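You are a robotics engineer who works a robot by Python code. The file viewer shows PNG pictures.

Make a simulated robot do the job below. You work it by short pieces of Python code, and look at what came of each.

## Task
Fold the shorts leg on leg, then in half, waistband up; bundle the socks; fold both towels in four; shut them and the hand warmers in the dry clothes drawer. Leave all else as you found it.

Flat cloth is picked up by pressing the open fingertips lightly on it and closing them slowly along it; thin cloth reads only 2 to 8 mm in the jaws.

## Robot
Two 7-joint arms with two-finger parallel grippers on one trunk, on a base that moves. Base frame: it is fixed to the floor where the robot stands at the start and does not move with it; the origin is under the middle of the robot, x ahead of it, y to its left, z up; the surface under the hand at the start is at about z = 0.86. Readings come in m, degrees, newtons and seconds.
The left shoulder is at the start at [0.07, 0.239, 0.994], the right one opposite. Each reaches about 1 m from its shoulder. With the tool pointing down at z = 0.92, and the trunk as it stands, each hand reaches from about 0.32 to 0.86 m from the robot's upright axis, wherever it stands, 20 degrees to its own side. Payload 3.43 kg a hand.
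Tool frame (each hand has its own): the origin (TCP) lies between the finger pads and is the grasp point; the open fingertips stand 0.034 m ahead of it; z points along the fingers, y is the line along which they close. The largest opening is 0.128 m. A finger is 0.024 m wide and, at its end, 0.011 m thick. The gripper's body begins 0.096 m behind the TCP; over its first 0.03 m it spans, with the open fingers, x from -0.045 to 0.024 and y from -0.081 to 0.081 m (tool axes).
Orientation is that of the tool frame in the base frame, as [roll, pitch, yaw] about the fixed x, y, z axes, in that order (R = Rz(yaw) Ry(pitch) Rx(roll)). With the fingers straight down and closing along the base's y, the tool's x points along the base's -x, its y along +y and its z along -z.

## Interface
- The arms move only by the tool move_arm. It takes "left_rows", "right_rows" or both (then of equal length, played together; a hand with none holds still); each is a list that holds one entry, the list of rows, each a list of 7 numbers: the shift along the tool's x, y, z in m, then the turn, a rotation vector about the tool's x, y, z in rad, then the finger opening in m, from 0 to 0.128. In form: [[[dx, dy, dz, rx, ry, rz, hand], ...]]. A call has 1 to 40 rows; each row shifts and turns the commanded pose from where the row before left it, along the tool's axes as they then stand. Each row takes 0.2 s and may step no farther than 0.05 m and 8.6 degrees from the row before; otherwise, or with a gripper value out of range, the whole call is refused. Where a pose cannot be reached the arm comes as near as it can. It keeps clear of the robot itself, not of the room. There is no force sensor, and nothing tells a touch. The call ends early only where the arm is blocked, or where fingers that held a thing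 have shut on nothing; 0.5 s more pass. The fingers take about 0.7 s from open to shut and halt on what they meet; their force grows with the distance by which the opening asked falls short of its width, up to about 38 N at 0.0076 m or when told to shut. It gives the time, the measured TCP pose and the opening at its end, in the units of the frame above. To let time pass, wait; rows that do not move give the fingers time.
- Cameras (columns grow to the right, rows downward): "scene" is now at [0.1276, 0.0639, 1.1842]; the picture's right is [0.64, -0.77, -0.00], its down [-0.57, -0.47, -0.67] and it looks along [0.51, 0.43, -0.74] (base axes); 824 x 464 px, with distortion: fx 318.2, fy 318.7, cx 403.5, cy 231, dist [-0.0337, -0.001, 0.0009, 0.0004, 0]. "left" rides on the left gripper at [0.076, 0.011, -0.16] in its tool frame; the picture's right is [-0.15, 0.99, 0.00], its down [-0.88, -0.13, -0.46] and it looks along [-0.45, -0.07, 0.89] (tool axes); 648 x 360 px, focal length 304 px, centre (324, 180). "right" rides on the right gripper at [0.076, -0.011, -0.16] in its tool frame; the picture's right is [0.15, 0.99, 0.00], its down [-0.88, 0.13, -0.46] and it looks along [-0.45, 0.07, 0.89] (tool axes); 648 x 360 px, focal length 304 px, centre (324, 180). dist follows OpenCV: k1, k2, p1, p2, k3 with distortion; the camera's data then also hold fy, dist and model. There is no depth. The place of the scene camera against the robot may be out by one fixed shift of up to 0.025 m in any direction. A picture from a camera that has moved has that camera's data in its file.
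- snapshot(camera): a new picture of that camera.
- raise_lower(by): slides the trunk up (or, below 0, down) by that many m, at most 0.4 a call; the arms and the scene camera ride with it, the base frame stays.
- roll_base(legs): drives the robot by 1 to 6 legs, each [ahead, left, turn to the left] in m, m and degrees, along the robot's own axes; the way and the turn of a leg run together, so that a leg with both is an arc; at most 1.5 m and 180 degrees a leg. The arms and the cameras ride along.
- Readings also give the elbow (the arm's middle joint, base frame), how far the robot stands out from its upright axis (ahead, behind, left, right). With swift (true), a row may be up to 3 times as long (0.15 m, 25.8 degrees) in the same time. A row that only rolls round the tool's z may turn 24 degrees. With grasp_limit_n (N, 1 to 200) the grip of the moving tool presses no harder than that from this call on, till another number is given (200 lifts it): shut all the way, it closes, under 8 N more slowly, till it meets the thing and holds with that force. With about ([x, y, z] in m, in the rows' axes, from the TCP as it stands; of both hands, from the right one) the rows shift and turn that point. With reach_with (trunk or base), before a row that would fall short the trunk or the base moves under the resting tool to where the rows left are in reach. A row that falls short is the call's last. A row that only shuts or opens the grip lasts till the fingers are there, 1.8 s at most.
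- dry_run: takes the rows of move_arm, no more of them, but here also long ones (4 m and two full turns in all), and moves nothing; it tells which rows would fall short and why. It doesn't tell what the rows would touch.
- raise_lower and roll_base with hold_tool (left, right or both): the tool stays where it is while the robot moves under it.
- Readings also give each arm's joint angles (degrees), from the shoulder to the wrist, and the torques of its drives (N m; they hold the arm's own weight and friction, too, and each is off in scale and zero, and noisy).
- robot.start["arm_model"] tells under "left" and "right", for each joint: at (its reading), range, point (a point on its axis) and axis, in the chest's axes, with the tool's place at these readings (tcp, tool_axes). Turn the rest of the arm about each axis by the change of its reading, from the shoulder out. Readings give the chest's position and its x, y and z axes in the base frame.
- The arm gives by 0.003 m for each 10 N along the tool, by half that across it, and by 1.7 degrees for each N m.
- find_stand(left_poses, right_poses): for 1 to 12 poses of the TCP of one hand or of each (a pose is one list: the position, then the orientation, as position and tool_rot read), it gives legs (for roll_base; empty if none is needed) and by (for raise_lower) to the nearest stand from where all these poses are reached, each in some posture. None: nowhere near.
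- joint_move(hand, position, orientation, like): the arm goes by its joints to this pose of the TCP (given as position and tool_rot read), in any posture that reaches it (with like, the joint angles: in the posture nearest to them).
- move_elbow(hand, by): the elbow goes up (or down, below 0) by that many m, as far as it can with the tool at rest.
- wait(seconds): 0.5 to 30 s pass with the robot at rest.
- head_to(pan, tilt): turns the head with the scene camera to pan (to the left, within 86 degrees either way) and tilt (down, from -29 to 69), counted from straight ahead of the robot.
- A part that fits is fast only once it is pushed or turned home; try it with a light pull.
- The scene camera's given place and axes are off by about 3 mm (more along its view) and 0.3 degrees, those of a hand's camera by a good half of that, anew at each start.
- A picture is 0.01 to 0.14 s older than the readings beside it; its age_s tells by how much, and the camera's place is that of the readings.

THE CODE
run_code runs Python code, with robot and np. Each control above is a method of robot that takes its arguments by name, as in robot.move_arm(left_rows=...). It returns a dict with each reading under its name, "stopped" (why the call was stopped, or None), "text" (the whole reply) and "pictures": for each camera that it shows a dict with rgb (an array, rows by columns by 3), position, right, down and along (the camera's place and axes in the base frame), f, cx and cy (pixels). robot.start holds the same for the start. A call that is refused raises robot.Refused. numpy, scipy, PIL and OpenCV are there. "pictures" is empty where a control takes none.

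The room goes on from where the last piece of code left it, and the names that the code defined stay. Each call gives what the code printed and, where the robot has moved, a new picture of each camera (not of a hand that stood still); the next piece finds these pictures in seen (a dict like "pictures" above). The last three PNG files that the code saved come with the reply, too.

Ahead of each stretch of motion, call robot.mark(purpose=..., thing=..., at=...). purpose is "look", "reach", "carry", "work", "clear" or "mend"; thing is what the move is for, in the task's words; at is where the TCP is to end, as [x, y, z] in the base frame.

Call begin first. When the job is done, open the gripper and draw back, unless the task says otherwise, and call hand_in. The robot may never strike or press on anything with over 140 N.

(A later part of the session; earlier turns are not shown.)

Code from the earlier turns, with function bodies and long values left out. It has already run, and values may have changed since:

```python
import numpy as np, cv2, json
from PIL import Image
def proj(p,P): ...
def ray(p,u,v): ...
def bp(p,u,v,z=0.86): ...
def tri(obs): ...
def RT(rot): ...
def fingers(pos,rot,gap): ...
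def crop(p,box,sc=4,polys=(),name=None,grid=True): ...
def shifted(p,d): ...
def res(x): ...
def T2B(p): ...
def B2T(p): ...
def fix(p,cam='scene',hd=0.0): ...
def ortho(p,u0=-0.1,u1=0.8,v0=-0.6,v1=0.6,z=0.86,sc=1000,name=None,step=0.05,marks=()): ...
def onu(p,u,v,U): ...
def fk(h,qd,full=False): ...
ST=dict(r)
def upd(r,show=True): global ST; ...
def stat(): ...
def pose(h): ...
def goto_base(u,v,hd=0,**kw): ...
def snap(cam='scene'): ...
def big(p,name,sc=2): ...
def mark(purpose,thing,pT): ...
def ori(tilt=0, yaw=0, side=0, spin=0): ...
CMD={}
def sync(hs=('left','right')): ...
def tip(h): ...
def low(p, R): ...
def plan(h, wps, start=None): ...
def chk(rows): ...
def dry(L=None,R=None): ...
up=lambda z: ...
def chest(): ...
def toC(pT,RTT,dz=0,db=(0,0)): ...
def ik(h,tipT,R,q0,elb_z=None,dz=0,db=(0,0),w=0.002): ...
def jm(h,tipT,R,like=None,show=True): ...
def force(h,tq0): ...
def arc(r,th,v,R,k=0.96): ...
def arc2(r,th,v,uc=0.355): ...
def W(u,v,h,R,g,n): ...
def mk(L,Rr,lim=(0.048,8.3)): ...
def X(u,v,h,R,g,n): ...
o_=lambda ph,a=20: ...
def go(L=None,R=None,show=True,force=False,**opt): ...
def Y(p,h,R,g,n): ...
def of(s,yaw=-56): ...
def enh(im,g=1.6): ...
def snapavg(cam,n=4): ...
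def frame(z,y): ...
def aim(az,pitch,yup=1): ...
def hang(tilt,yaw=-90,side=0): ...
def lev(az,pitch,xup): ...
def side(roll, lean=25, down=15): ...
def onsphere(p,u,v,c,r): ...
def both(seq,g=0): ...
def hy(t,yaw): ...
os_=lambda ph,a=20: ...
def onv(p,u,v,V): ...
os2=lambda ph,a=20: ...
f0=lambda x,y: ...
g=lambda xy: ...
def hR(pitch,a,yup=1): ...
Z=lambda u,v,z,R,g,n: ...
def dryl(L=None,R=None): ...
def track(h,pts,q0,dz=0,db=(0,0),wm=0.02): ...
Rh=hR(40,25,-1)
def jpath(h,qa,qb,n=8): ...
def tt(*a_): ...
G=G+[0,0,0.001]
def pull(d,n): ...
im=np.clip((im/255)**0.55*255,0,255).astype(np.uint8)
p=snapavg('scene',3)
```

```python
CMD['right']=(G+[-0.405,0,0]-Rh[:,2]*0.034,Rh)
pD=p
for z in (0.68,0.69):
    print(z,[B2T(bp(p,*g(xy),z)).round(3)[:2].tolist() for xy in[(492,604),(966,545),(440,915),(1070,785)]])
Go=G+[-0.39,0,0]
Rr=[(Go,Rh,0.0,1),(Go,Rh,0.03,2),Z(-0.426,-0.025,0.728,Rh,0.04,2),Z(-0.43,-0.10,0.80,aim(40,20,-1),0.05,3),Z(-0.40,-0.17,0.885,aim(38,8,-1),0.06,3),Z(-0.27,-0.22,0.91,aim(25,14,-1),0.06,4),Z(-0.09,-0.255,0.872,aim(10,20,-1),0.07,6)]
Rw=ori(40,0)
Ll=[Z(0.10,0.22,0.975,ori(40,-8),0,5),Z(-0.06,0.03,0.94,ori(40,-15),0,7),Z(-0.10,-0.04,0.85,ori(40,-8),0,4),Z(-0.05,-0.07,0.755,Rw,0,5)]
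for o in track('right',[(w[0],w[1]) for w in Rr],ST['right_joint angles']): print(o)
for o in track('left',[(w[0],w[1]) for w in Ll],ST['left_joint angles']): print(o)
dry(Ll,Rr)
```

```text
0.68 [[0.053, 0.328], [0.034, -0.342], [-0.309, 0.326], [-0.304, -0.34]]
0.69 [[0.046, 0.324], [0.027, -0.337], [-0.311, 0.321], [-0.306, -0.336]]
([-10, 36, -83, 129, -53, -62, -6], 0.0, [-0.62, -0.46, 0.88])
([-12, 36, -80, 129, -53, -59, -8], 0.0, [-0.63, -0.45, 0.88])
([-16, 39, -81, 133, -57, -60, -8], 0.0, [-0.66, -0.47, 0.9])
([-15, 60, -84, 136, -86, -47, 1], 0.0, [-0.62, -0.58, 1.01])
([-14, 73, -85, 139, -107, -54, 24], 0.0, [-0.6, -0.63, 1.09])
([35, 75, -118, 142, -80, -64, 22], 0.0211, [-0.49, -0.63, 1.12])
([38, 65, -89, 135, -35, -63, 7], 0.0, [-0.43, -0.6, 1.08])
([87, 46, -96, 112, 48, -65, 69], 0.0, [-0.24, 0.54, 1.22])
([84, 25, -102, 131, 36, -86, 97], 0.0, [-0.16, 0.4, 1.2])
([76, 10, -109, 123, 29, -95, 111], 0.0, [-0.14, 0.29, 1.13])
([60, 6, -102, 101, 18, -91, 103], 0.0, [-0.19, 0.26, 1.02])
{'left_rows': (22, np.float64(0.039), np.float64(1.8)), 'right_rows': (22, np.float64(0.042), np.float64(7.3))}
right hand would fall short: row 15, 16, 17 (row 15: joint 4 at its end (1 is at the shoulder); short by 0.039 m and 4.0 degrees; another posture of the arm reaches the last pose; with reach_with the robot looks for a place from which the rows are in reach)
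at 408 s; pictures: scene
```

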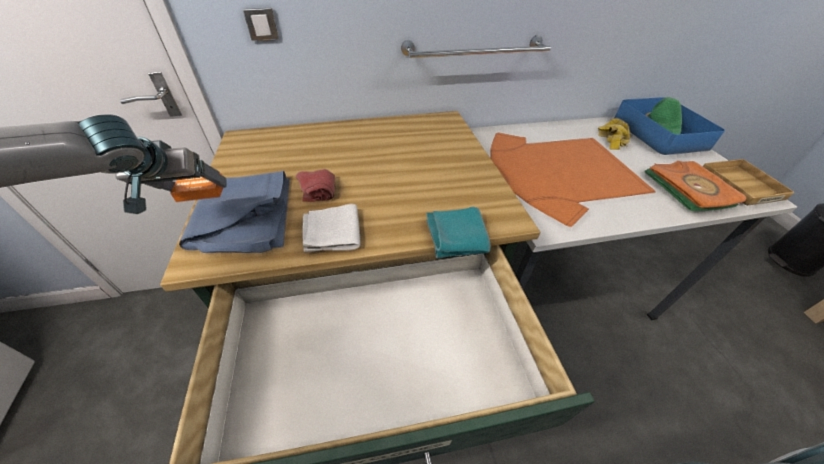

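```python
Rr=[(Go,Rh,0.0,1),(Go,Rh,0.03,2),Z(-0.426,-0.025,0.728,Rh,0.04,2),Z(-0.43,-0.11,0.80,aim(42,20,-1),0.05,3),Z(-0.40,-0.20,0.885,aim(44,7,-1),0.06,3),Z(-0.27,-0.255,0.905,aim(38,11,-1),0.06,4),Z(-0.085,-0.255,0.872,aim(12,18,-1),0.07,7)]
for o in track('right',[(w[0],w[1]) for w in Rr],ST['right_joint angles']): print(o)
Ll=[Z(0.10,0.22,0.975,ori(40,-8),0,5),Z(-0.06,0.04,0.94,ori(40,-18),0,7),Z(-0.10,-0.03,0.85,ori(40,-12),0,4),Z(-0.06,-0.06,0.76,ori(40,-3),0,6)]
dry(Ll,Rr)
```

```text
([-10, 36, -83, 129, -53, -62, -6], 0.0, [-0.62, -0.46, 0.88])
([-12, 36, -80, 129, -53, -59, -8], 0.0, [-0.63, -0.45, 0.88])
([-16, 39, -81, 133, -57, -60, -8], 0.0, [-0.66, -0.47, 0.9])
([-14, 62, -84, 136, -88, -45, 4], 0.0, [-0.61, -0.59, 1.02])
([-10, 80, -85, 135, -117, -52, 39], 0.0, [-0.58, -0.64, 1.14])
([-1, 87, -73, 137, -98, -43, 45], 0.0, [-0.55, -0.65, 1.19])
([23, 65, -72, 133, -37, -55, 3], 0.0, [-0.47, -0.6, 1.05])
{'left_rows': (23, np.float64(0.038), np.float64(1.6)), 'right_rows': (23, np.float64(0.048), np.float64(7.6))}
every row is in reach
at 408 s; pictures: scene
```

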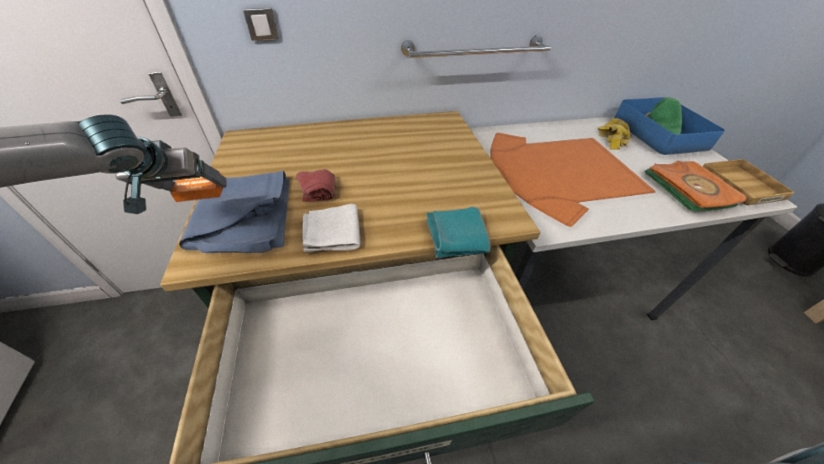

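```python
Rr=[(Go,Rh,0.0,1),(Go,Rh,0.03,2),Z(-0.426,-0.025,0.728,Rh,0.04,2),Z(-0.43,-0.11,0.80,aim(42,20,-1),0.05,3),Z(-0.405,-0.20,0.89,aim(44,7,-1),0.055,3),Z(-0.275,-0.265,0.915,aim(40,11,-1),0.06,4),Z(-0.165,-0.265,0.90,aim(26,15,-1),0.065,4),Z(-0.085,-0.255,0.868,aim(12,20,-1),0.07,4)]
Ll=[Z(0.10,0.22,0.975,ori(40,-8),0,5),Z(-0.06,0.04,0.94,ori(40,-18),0,7),Z(-0.10,-0.03,0.85,ori(40,-12),0,5),Z(-0.06,-0.06,0.76,ori(40,-3),0,6)]
mark('carry','hand warmers',[-0.025,-0.07,0.725])
go(Ll,Rr)
a=snapavg('left',3);b=snapavg('right',3);p=snapavg('scene',3)
big(a,'a.png');big(b,'b.png')
```

```text
t 415.0 base [-0.627  0.013] hd -0.5 chest z 1.2441 head [-10.1, 44.9]
  left tcp [-0.0801 -0.0591  0.784 ] tip [-0.0583 -0.0602  0.7579] z [ 0.64 -0.03 -0.77] y [0.05 1.   0.  ] gap 0.0991 elb [-0.15  0.25  1.11] q [74, 4, -118, 105, 27, -84, 118]
  right tcp [-0.1158 -0.2626  0.8804] tip [-0.0845 -0.2559  0.8688] z [ 0.92  0.2  -0.34] y [-0.33 -0.08 -0.94] gap 0.0706 elb [-0.45 -0.61  1.07] q [31, 66, -81, 134, -34, -58, 4]
  err left [ 1.8 -0.2 -2. ] 0.1 tq [32.1, -1.6, 6.0, 1.8, -0.6, -0.5, -0.1]
  err right [ 0.5 -0.9  0.8] 0.3 tq [13.0, 16.0, 4.8, 3.8, -0.9, -0.2, 0.1]
at 415 s; pictures: scene, right, left, a.png, b.png
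```

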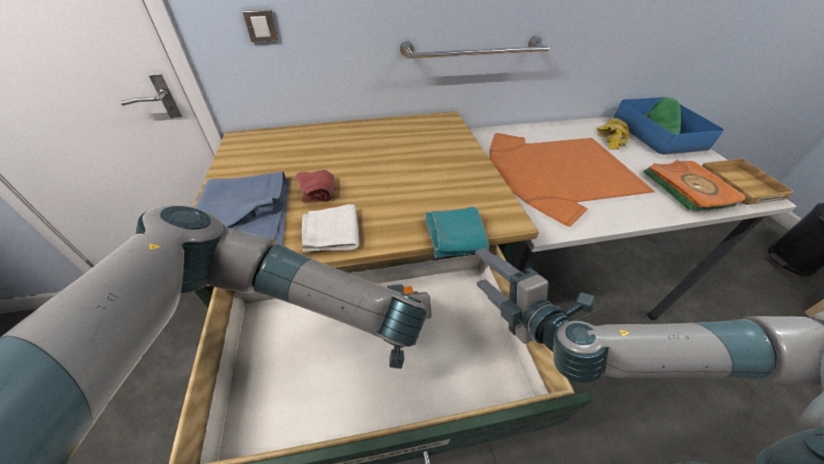

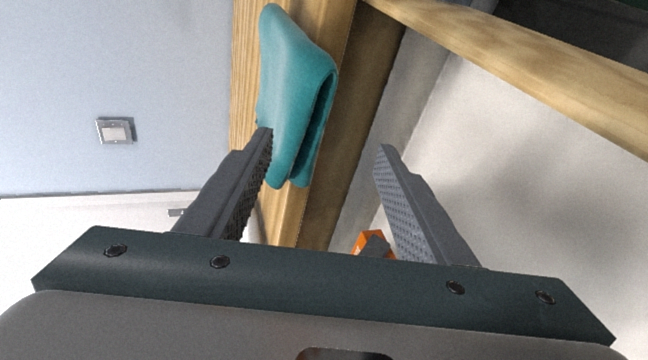

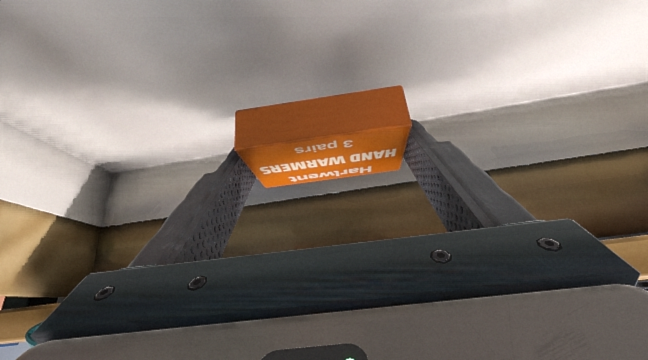

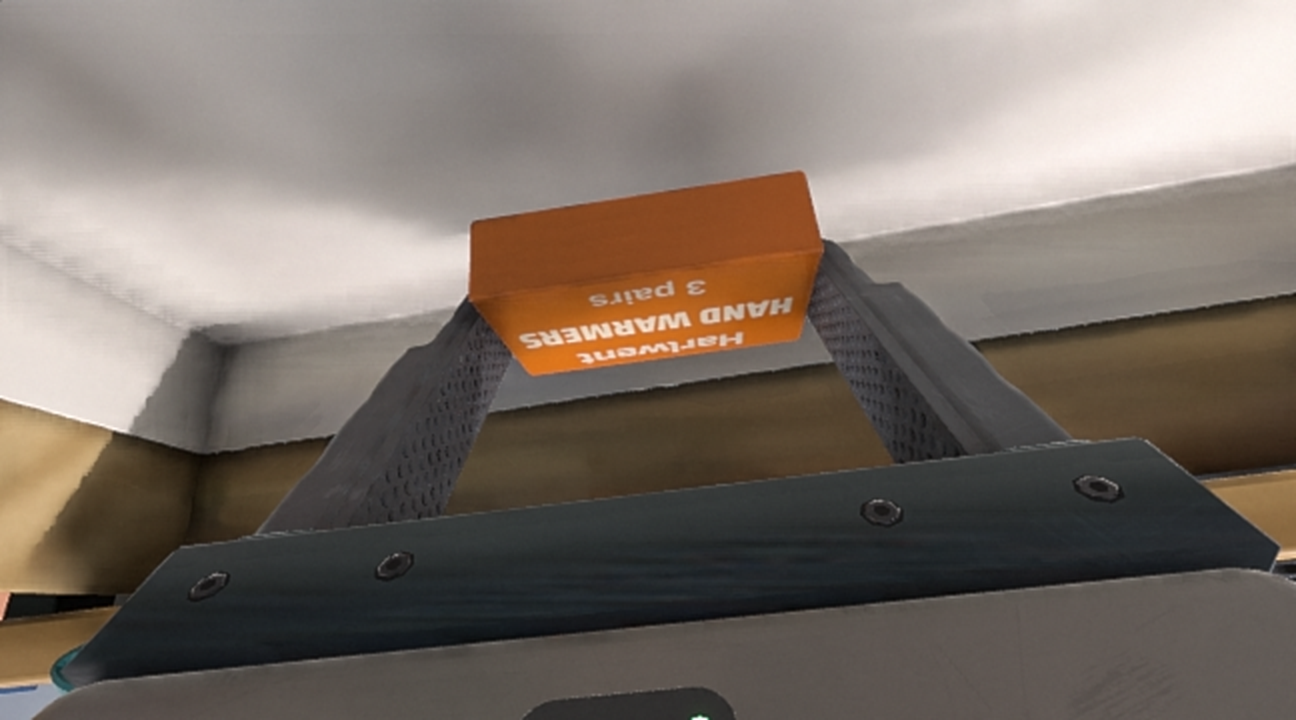

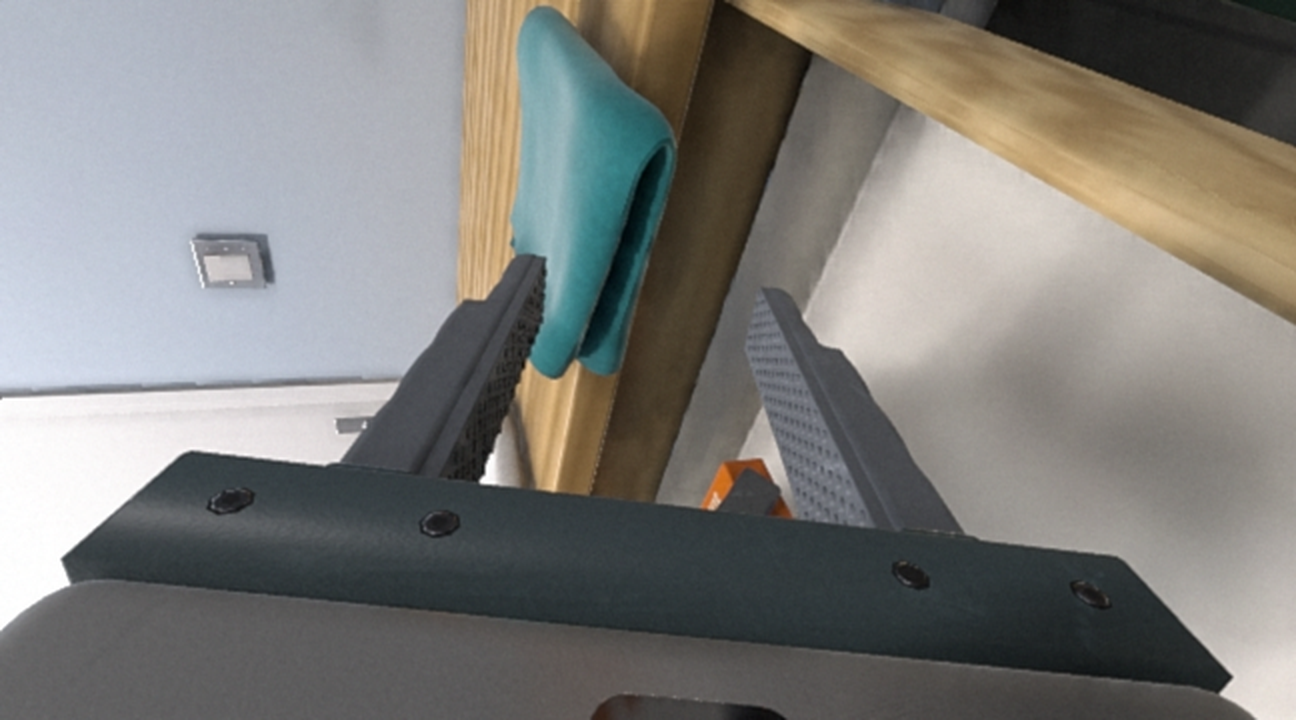

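```python
stat()
def ray_uz(pp,xy):
    A_=onu(pp,*xy,-0.0);B_=onu(pp,*xy,0.06);return A_[[0,2]],B_[[0,2]]
def meet(lines):
    M=[];r=[]
    for A_,B_ in lines:
        d=B_-A_;n=np.array([-d[1],d[0]])/np.linalg.norm(d);M.append(n);r.append(n@A_)
    x=np.linalg.lstsq(np.array(M),np.array(r),rcond=None)[0];return x.round(4),(np.array(M)@x-r).round(4)
print('floor/back',meet([ray_uz(a,g((900,232))),ray_uz(a,g((1200,180))),ray_uz(a,g((400,320))),ray_uz(b,g((860,185))),ray_uz(b,g((820,280)))]))
print('with scene',meet([ray_uz(a,g((900,232))),ray_uz(a,g((400,320))),ray_uz(b,g((860,185))),ray_uz(pD,g((700,575)))]))
print('liner top',meet([ray_uz(a,g((1100,323))),ray_uz(a,g((650,389))),ray_uz(b,g((770,170))),ray_uz(b,g((715,335))),ray_uz(pD,g((700,547)))]))
print('corner',tt((a,*g((222,343))),(pD,*g((966,545)))))
crop(pD,(220,250,520,320),4,name='c.png')
```

```text
t 415.0 base [-0.627  0.013] hd -0.5 chest z 1.2441 head [-10.1, 44.9]
  left tcp [-0.0801 -0.0591  0.784 ] tip [-0.0583 -0.0602  0.7579] z [ 0.64 -0.03 -0.77] y [0.05 1.   0.  ] gap 0.0991 elb [-0.15  0.25  1.11] q [74, 4, -118, 105, 27, -84, 118]
  right tcp [-0.1158 -0.2626  0.8804] tip [-0.0845 -0.2559  0.8688] z [ 0.92  0.2  -0.34] y [-0.33 -0.08 -0.94] gap 0.0706 elb [-0.45 -0.61  1.07] q [31, 66, -81, 134, -34, -58, 4]
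floor/back (array([0.0482, 0.6838]), array([ 0.0004,  0.0007, -0.001 , -0.0012,  0.0011]))
with scene (array([0.0484, 0.6843]), array([ 0.0009, -0.0005, -0.0007,  0.0003]))
liner top (array([0.0447, 0.7515]), array([-0.    ,  0.0004, -0.0017,  0.0009,  0.0003]))
corner (array([ 0.0445, -0.3398,  0.6762]), [[-7.4, -3.1], [-2.1, -1.9]])
at 415 s; pictures: c.png
```

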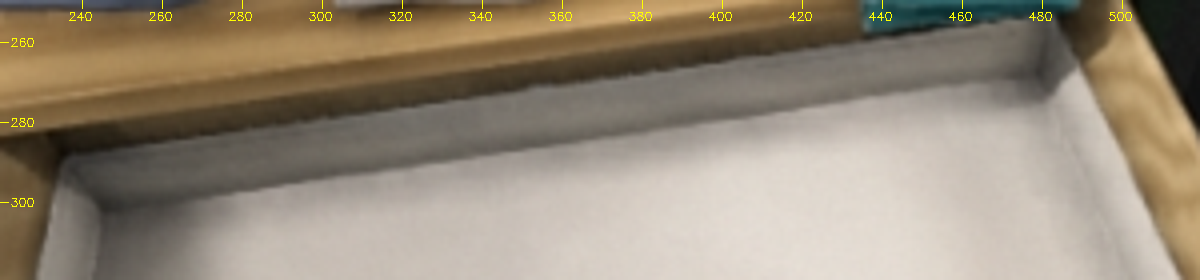

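```python
ZF=0.684
go([Z(-0.02,-0.072,0.722,Rw,0,3),Z(0.004,-0.075,0.706,Rw,0,2),Z(0.004,-0.075,0.6985,Rw,0,2)],None)
a=snapavg('left',2);big(a,'a.png')
print(meet([ray_uz(a,g((900,232)))]+[ray_uz(b,g((860,185)))]))
for xy in[(672,150),(650,240),(628,325),(612,372),(640,175),(608,255),(580,335),(555,377)]:
    print(xy,[onu(b,*g(xy),U).round(3).tolist() for U in(-0.025,-0.035)])
crop(p,(415,195,505,270),10,name='c.png')
```

```text
t 416.6 base [-0.627  0.013] hd -0.5 chest z 1.2441 head [-10.1, 44.9]
  left tcp [-0.0163 -0.075   0.725 ] tip [ 0.0056 -0.0749  0.699 ] z [ 0.65  0.   -0.76] y [-0.  1.  0.] gap 0.0994 elb [-0.17  0.22  1.08] q [69, 0, -119, 86, 26, -73, 114]
  right tcp [-0.116  -0.2626  0.8806] tip [-0.0848 -0.256   0.869 ] z [ 0.92  0.2  -0.34] y [-0.33 -0.08 -0.94] gap 0.0706 elb [-0.45 -0.61  1.07] q [31, 66, -81, 134, -34, -58, 4]
  err left [ 1.5 -0.   0.5] 0.3 tq [30.7, -2.2, 4.9, 1.3, -0.1, -0.2, -0.1]
(array([0.1373, 0.6059]), array([0., 0.]))
(672, 150) [[-0.025, -0.287, 0.847], [-0.035, -0.291, 0.851]]
(650, 240) [[-0.025, -0.247, 0.846], [-0.035, -0.253, 0.851]]
(628, 325) [[-0.025, -0.201, 0.847], [-0.035, -0.208, 0.851]]
(612, 372) [[-0.025, -0.171, 0.849], [-0.035, -0.18, 0.853]]
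(640, 175) [[-0.025, -0.276, 0.858], [-0.035, -0.28, 0.862]]
(608, 255) [[-0.025, -0.239, 0.864], [-0.035, -0.245, 0.868]]
(580, 335) [[-0.025, -0.195, 0.87], [-0.035, -0.203, 0.873]]
(555, 377) [[-0.025, -0.169, 0.878], [-0.035, -0.178, 0.881]]
at 417 s; pictures: scene, left, a.png, c.png
```

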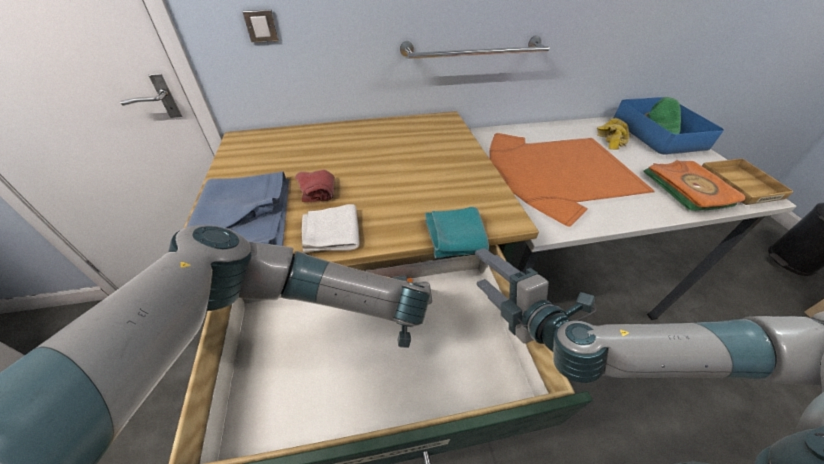

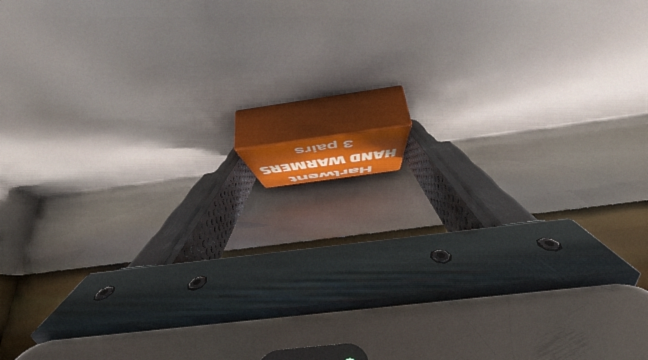

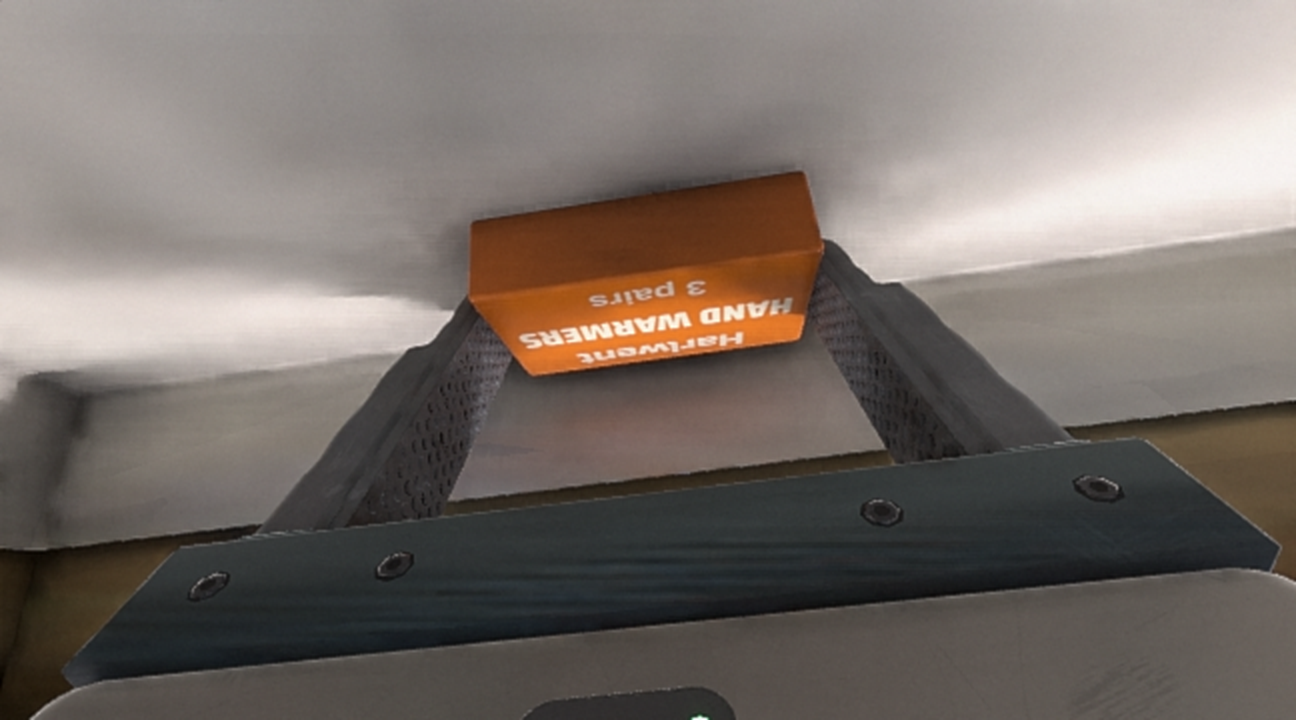

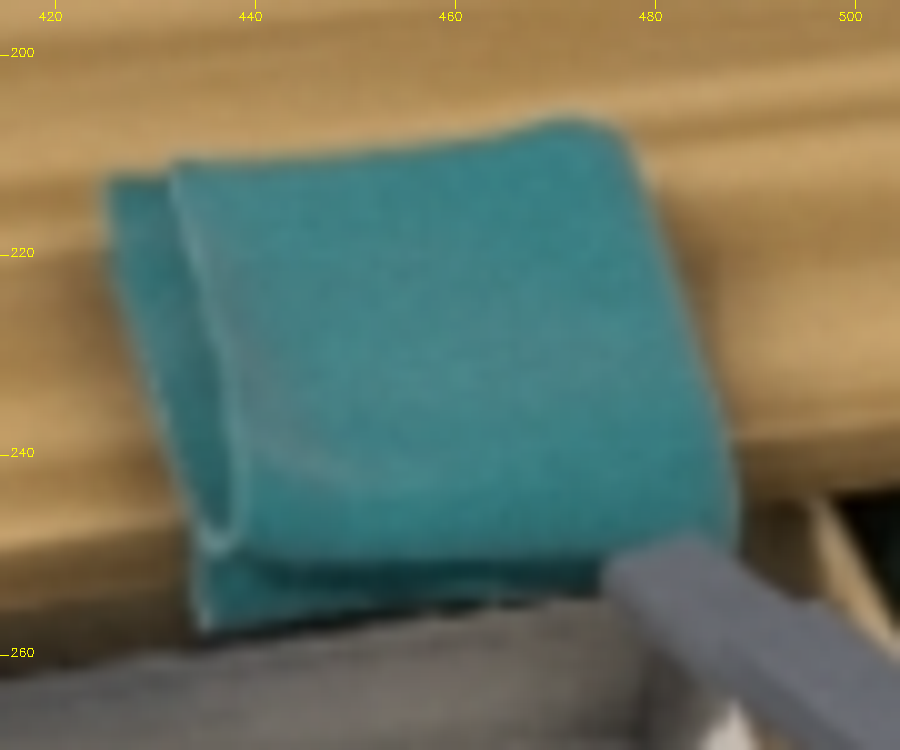

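```python
mark('reach','teal towel',[-0.038,-0.245,0.879])
Rt=aim(8,20,-1)
Ll=[Z(0.004,-0.075,0.6985,Rw,0.122,3),Z(0.004,-0.075,0.6985,Rw,0.124,1),Z(-0.045,-0.075,0.76,Rw,0.124,3),Z(-0.085,-0.03,0.86,ori(38,-10),0.10,3),Z(-0.03,0.04,0.935,ori(25,-8),0.08,3),Z(0.083,0.068,0.915,ori(10,0),0.07,4)]
Rr=[Z(-0.045,-0.246,0.861,Rt,0.068,4),Z(0.003,-0.239,0.861,Rt,0.060,5),Z(0.0,-0.239,0.864,Rt,0.04,2),Z(-0.004,-0.239,0.866,Rt,0.022,2),Z(-0.006,-0.239,0.867,Rt,0.0,2),Z(-0.006,-0.239,0.867,Rt,0.0,2)]
go(Ll,Rr)
a=snapavg('left',3);b=snapavg('right',3);p=snapavg('scene',3)
ortho(a,-0.04,0.2,-0.05,0.2,z=0.873,sc=3000,step=0.02,name='a.png');crop(b,(220,0,430,240),4,name='b.png')
```

```text
t 421.4 base [-0.627  0.013] hd -0.5 chest z 1.2418 head [-10.1, 44.9]
  left tcp [0.0781 0.0674 0.9477] tip [0.084  0.0675 0.9142] z [ 0.17  0.   -0.99] y [-0.  1.  0.] gap 0.0718 elb [-0.14  0.35  1.25] q [92, 18, -103, 82, 84, -74, 66]
  right tcp [-0.0373 -0.244   0.8795] tip [-0.0056 -0.2394  0.868 ] z [ 0.93  0.14 -0.34] y [-0.33 -0.05 -0.94] gap 0.0124 elb [-0.4  -0.57  1.04] q [39, 57, -79, 126, -25, -59, 1]
  err left [ 1.  -0.6 -0.8] 0.2 tq [39.9, -0.4, 7.0, -0.7, 0.0, -0.0, -0.1]
  err right [ 0.4 -0.6  0.9] 0.4 tq [16.6, 11.6, 4.6, 3.7, -0.4, 0.1, 0.1]
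at 421 s; pictures: scene, right, left, a.png, b.png
```

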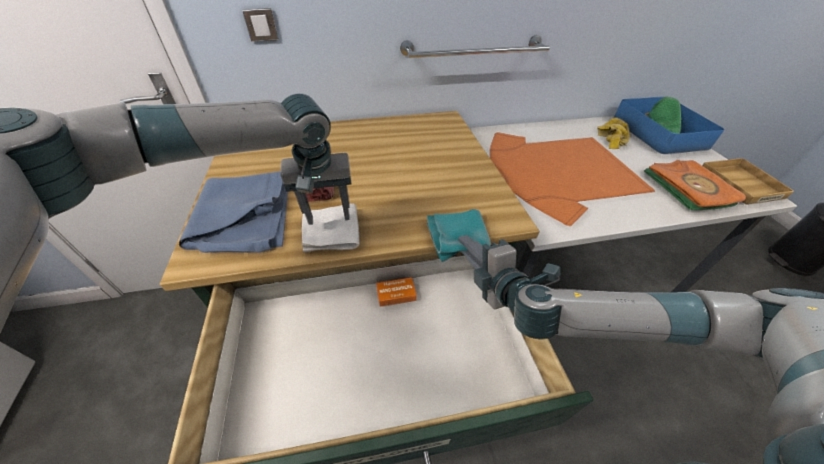

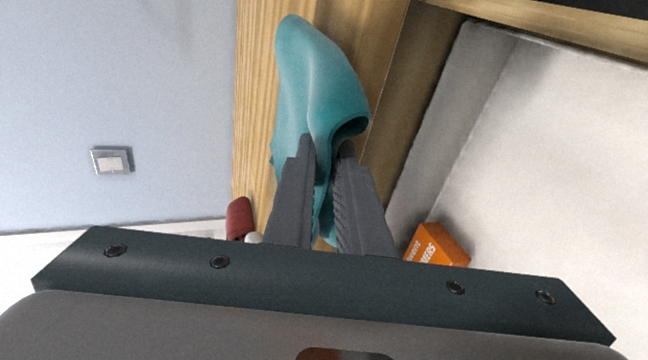

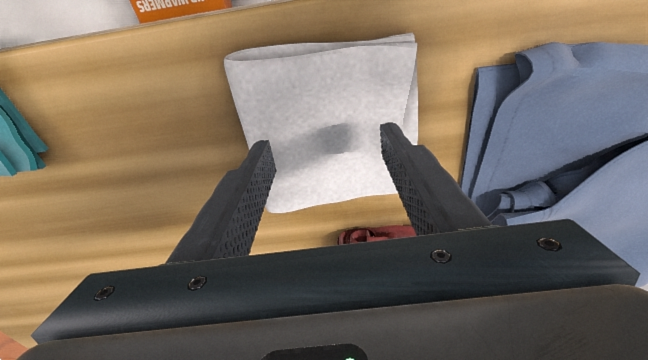

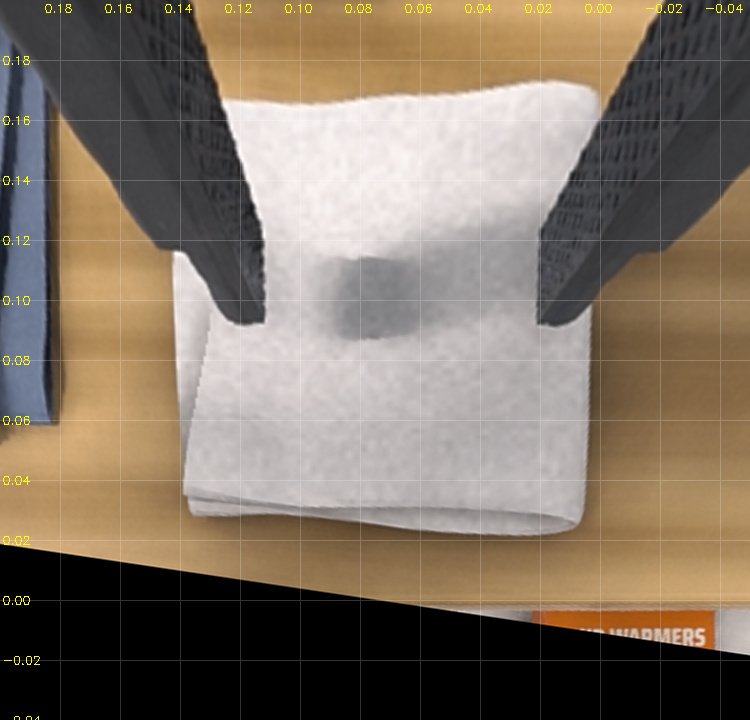

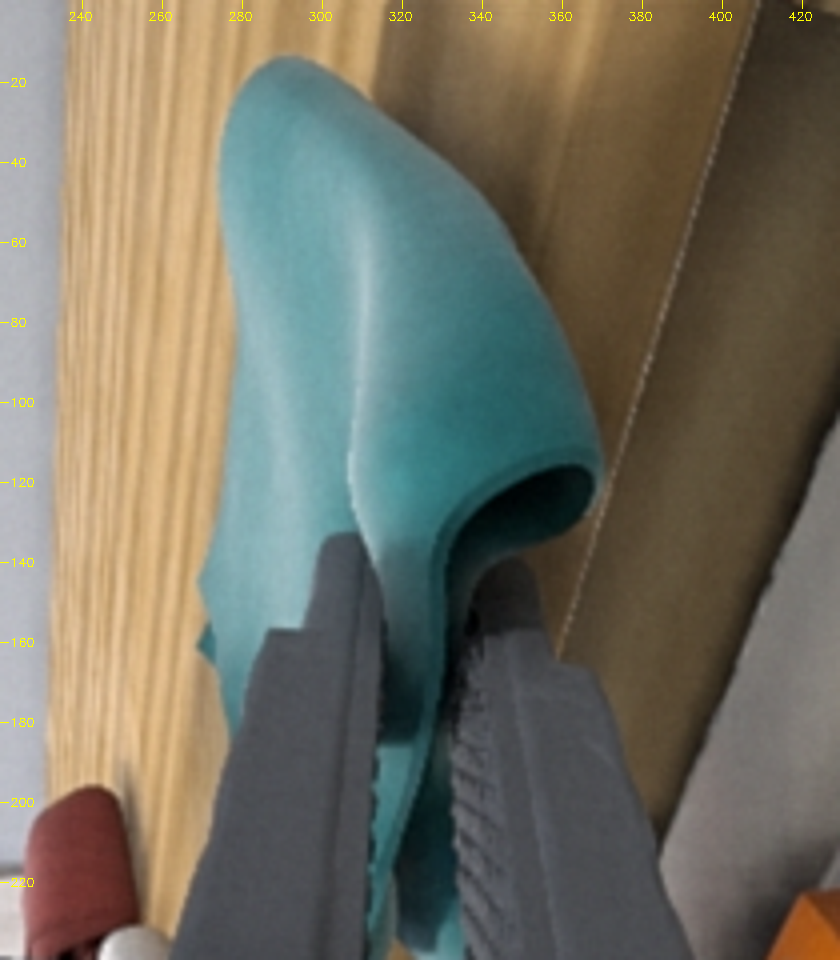

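```python
mark('carry','teal towel',[-0.13,-0.248,0.82])
R10=ori(10,0)
Ll=[W(0.088,0.070,0.0095,R10,0.07,3),W(0.088,0.070,0.0095,R10,0.07,1),W(0.024,0.070,0.0095,R10,0.07,5),W(0.024,0.070,0.0095,R10,0.07,1),W(0.026,0.070,0.045,R10,0.07,2),X(0.225,0.10,0.085,ori(30,0),0.125,6)]
Rr=[Z(-0.05,-0.241,0.868,aim(8,22,-1),0,3),Z(-0.10,-0.245,0.857,aim(8,26,-1),0,4),Z(-0.128,-0.246,0.835,aim(8,31,-1),0,4),Z(-0.11,-0.246,0.80,aim(8,44,-1),0,7)]
for o in track('right',[(w[0],w[1]) for w in Rr],ST['right_joint angles']): print(o)
go(Ll,Rr)
a=snapavg('left',3);b=snapavg('right',3);p=snapavg('scene',3)
big(a,'a.png');big(b,'b.png');crop(p,(390,230,560,360),6,name='c.png')
```

```text
([31, 59, -74, 132, -24, -62, -4], 0.0, [-0.43, -0.58, 1.03])
([23, 61, -70, 137, -23, -65, -7], 0.0, [-0.46, -0.59, 1.03])
([19, 61, -67, 139, -19, -66, -10], 0.0, [-0.48, -0.59, 1.02])
([27, 58, -66, 135, 3, -69, -19], 0.0, [-0.44, -0.58, 1.02])
t 425.9 base [-0.627  0.013] hd -0.5 chest z 1.2446 head [-10.1, 44.9]
  left tcp [0.2091 0.1004 0.9742] tip [0.226  0.1004 0.9447] z [ 0.5   0.   -0.87] y [-0.  1.  0.] gap 0.1249 elb [-0.14  0.34  1.25] q [92, 17, -105, 70, 70, -60, 62]
  right tcp [-0.1333 -0.2494  0.8255] tip [-0.1091 -0.2459  0.8018] z [ 0.71  0.1  -0.7 ] y [-0.69 -0.1  -0.72] gap 0.0122 elb [-0.41 -0.59  1.06] q [40, 61, -83, 135, 1, -68, -10]
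  err left [ 1.1  0.4 -0.2] 0.1 tq [43.2, 0.1, 6.0, -0.8, -0.3, 0.5, -0.1]
  err right [ 1.  -0.   1.9] 0.4 tq [16.9, 13.3, 4.8, 2.8, -0.8, 0.0, 0.2]
at 427 s; pictures: scene, right, left, a.png, b.png, c.png
```

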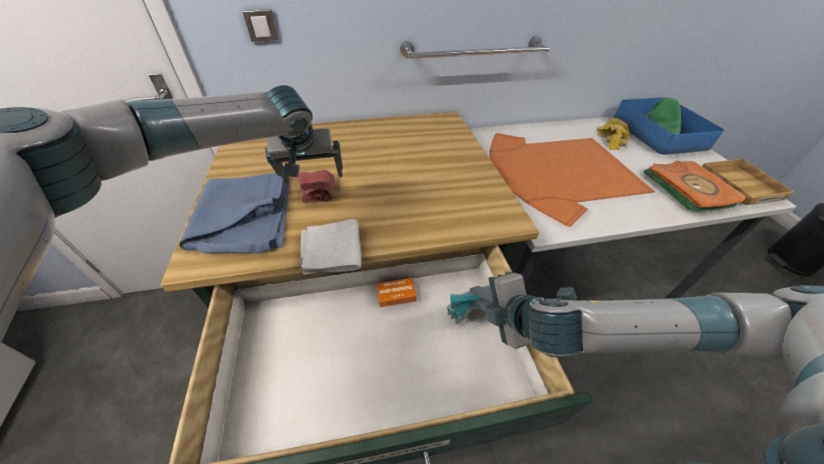

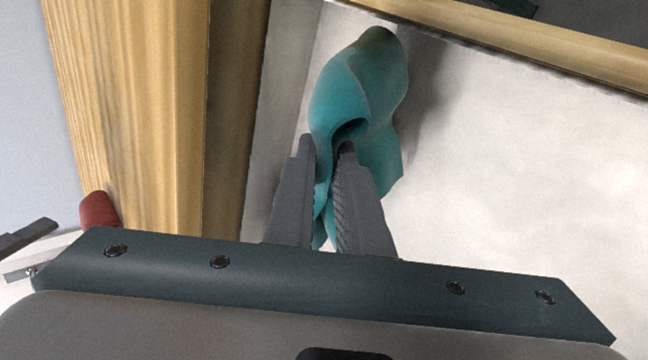

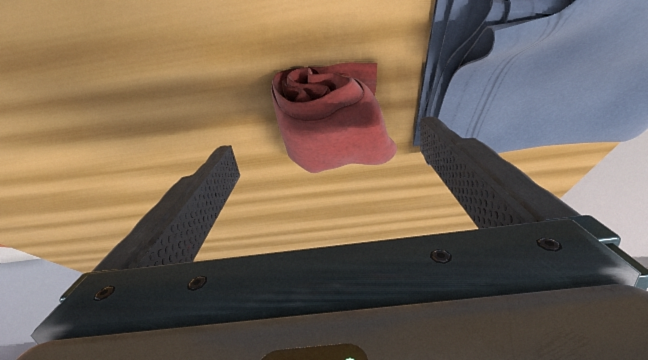

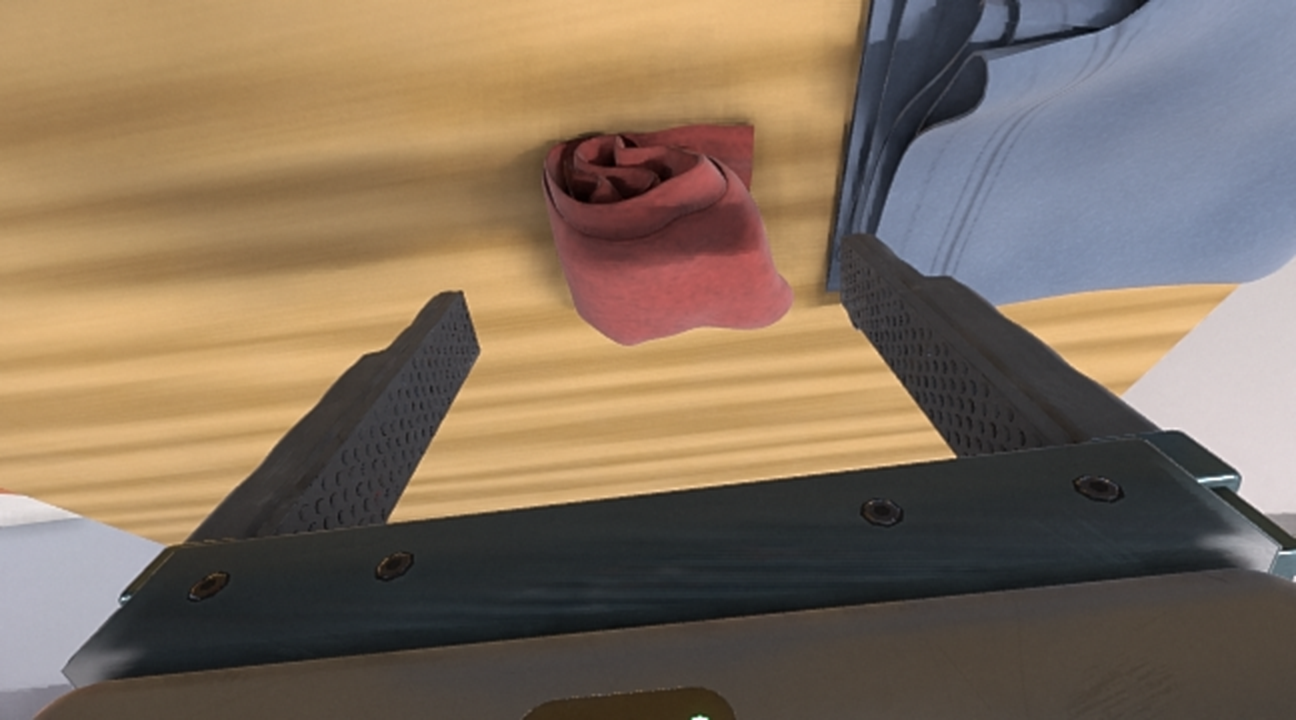

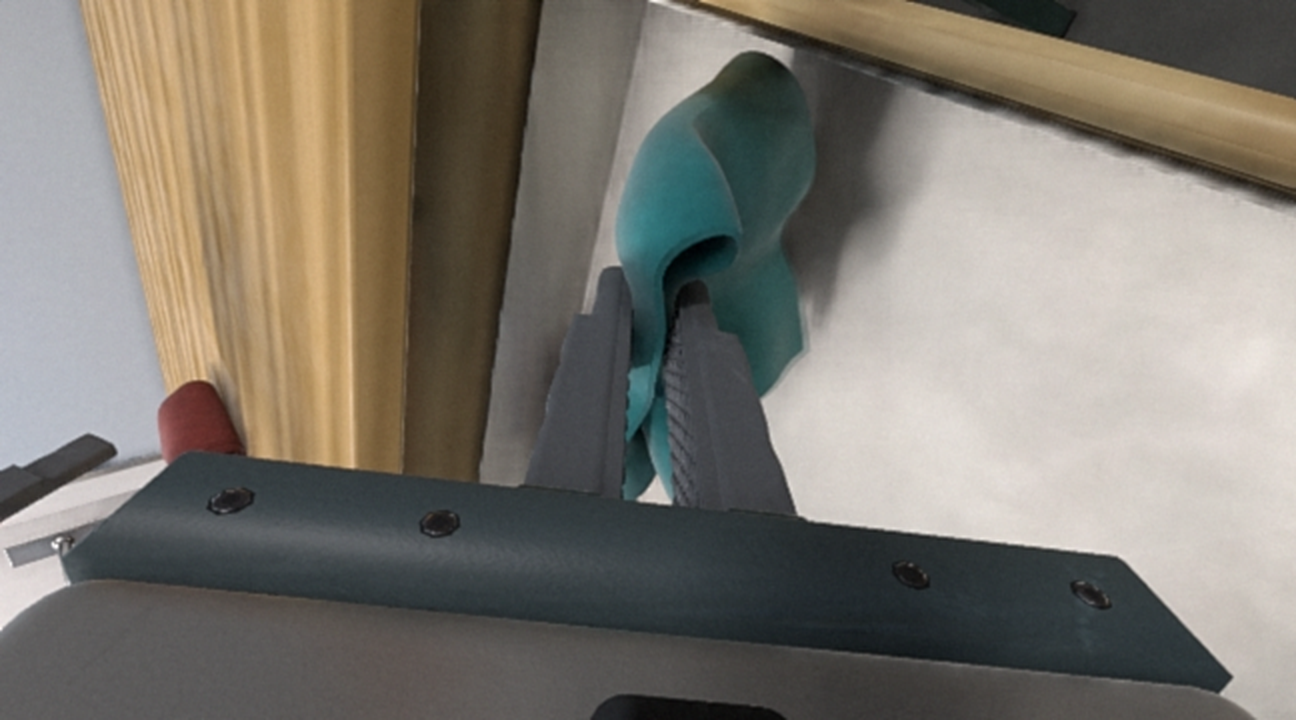

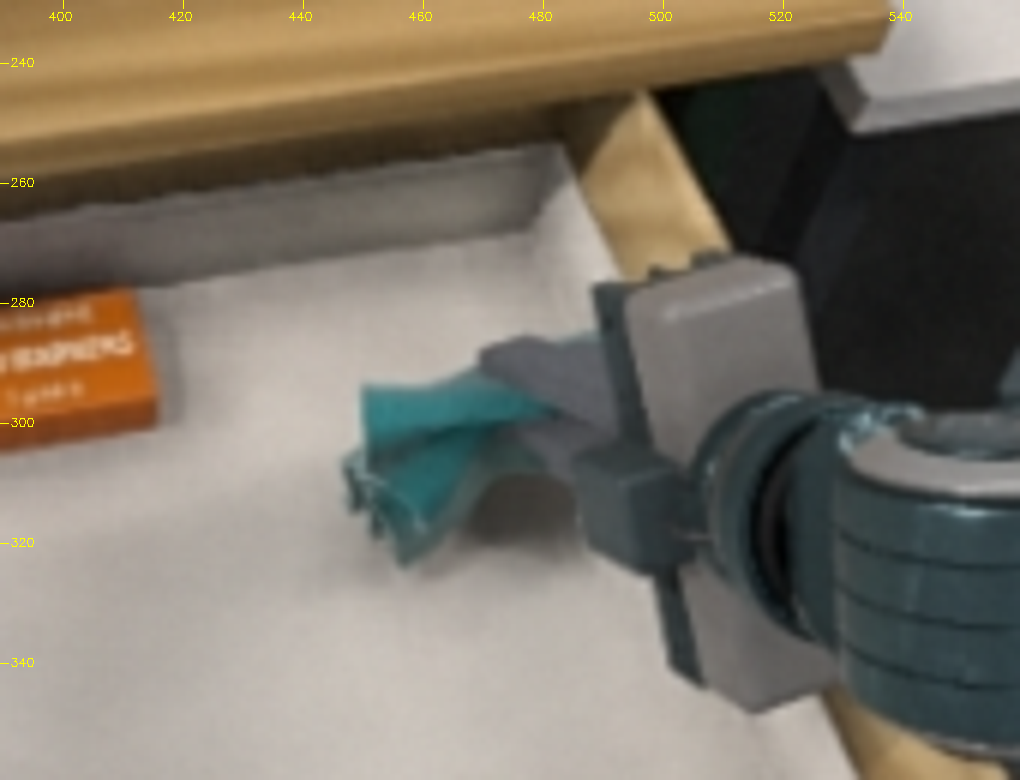

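```python
mark('carry','teal towel',[-0.168,-0.248,0.732])
Rr=[Z(-0.045,-0.244,0.805,aim(6,44,-1),0,4),Z(-0.046,-0.244,0.795,aim(6,44,-1),0,2),Z(-0.072,-0.245,0.770,aim(5,46,-1),0,2),Z(-0.112,-0.246,0.735,aim(4,50,-1),0,3),Z(-0.148,-0.247,0.705,aim(3,55,-1),0,3)]
go(None,Rr)
b=snapavg('right',3);p=snapavg('scene',3)
big(b,'b.png');crop(p,(390,230,560,380),6,name='c.png')
```

```text
t 430.1 base [-0.627  0.013] hd -0.5 chest z 1.2438 head [-10.1, 44.9]
  left tcp [0.209  0.1005 0.9734] tip [0.226  0.1005 0.944 ] z [ 0.5   0.   -0.87] y [-0.  1.  0.] gap 0.1249 elb [-0.14  0.34  1.25] q [92, 17, -105, 70, 70, -60, 62]
  right tcp [-0.1664 -0.2486  0.734 ] tip [-0.147  -0.2475  0.7061] z [ 0.57  0.03 -0.82] y [-0.82 -0.05 -0.57] gap 0.0122 elb [-0.4  -0.56  1.03] q [36, 55, -86, 127, 5, -70, -7]
  err right [ 1.1 -0.6  1.1] 0.3 tq [15.5, 13.3, 4.4, 4.0, -0.0, -0.2, 0.2]
at 430 s; pictures: scene, right, b.png, c.png
```

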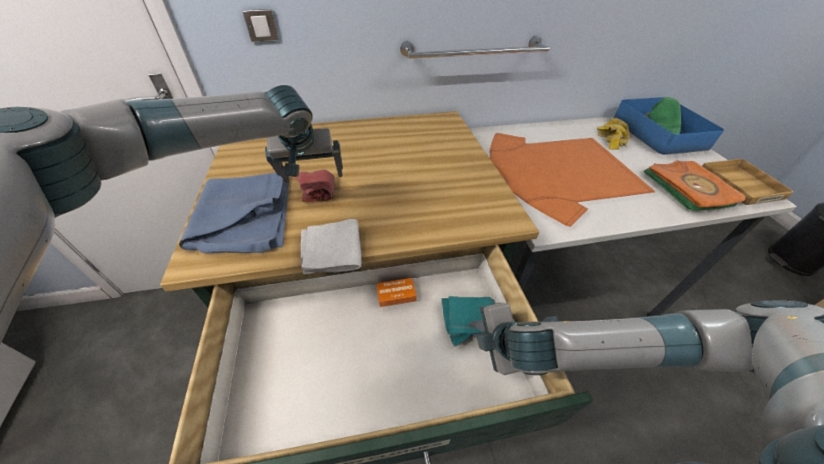

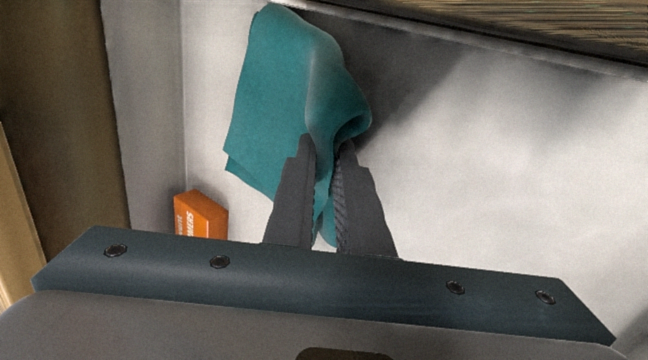

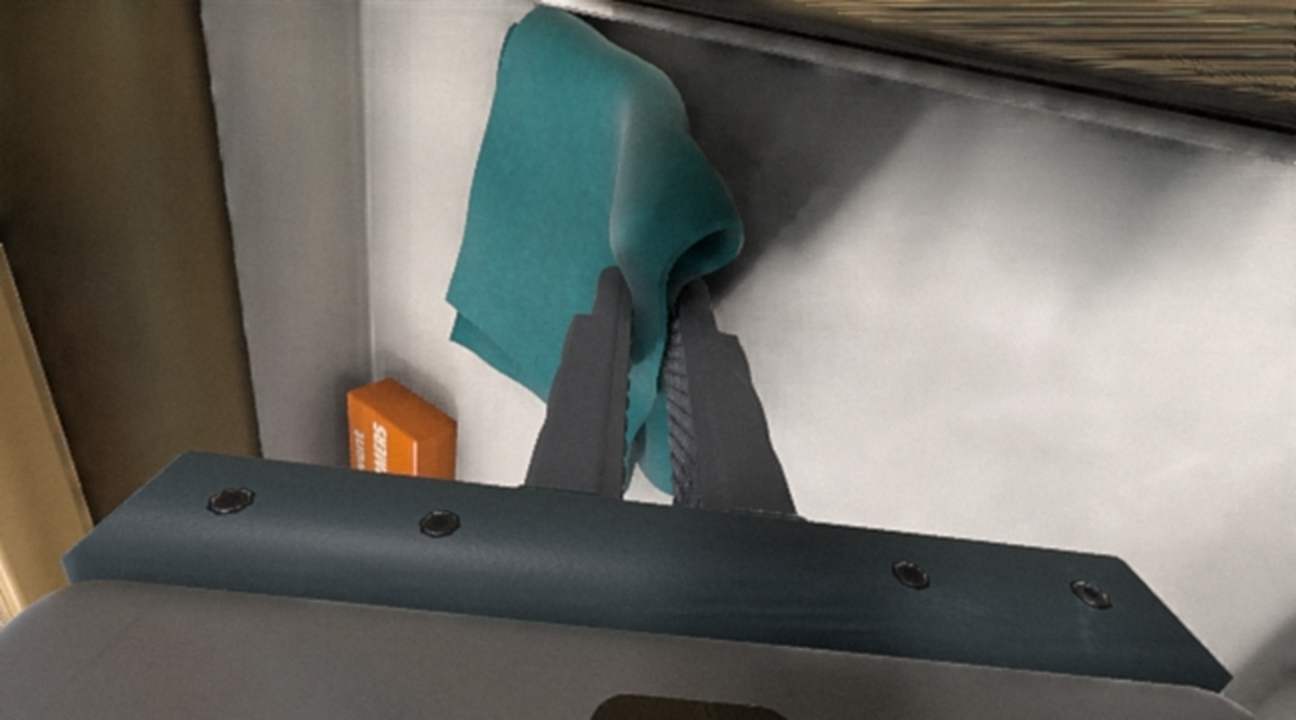

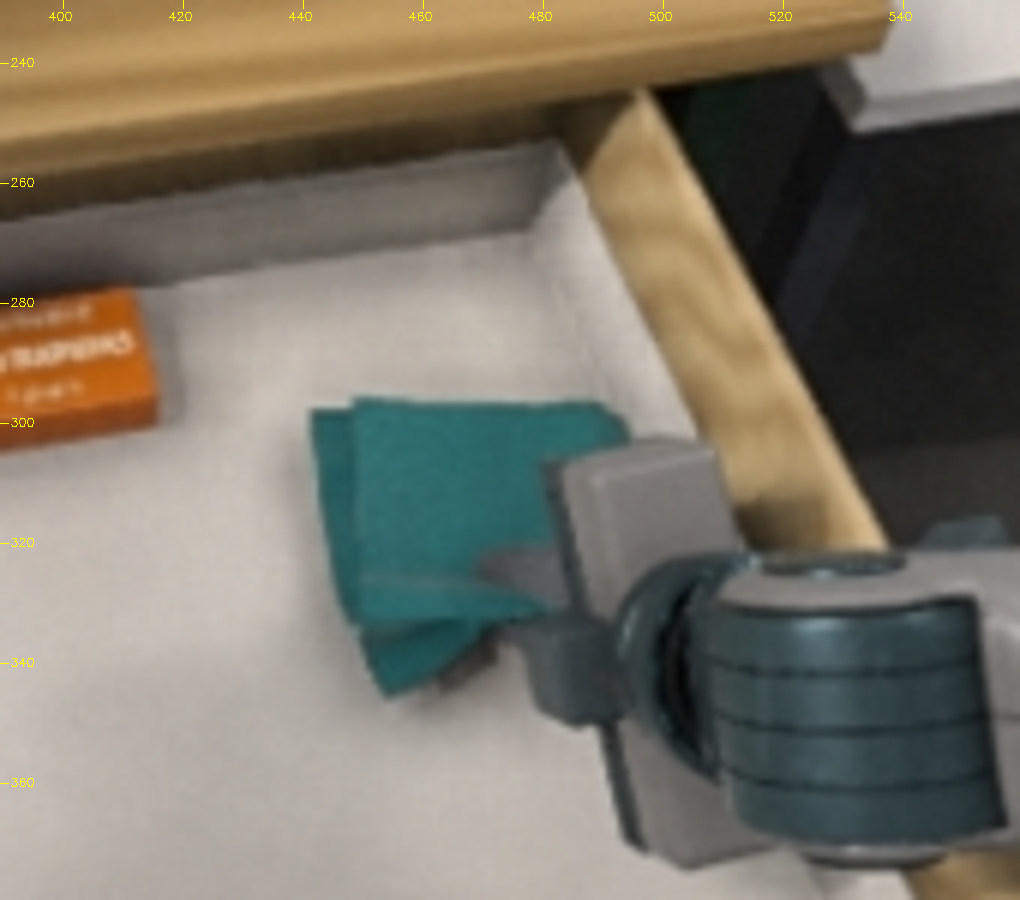

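```python
a=snapavg('left',3)
ortho(a,0.18,0.38,0.0,0.22,z=0.88,sc=3500,step=0.02,name='a.png')
crop(a,(255,45,445,185),6,name='c.png')
for xy in[(752,124),(600,132),(830,292),(866,10)]: print(xy,B2T(bp(a,*g(xy),0.862)).round(3))
for xy in[(543,165),(690,150),(720,200),(620,240)]: print(xy,onu(a,*g(xy),0.222).round(3))
```

```text
(752, 124) [0.224 0.149 0.862]
(600, 132) [0.217 0.088 0.862]
(830, 292) [0.343 0.195 0.862]
(866, 10) [0.185 0.188 0.862]
(543, 165) [0.222 0.063 0.87 ]
(690, 150) [0.222 0.123 0.875]
(720, 200) [0.222 0.13  0.905]
(620, 240) [0.222 0.092 0.918]
at 430 s; pictures: a.png, c.png
```

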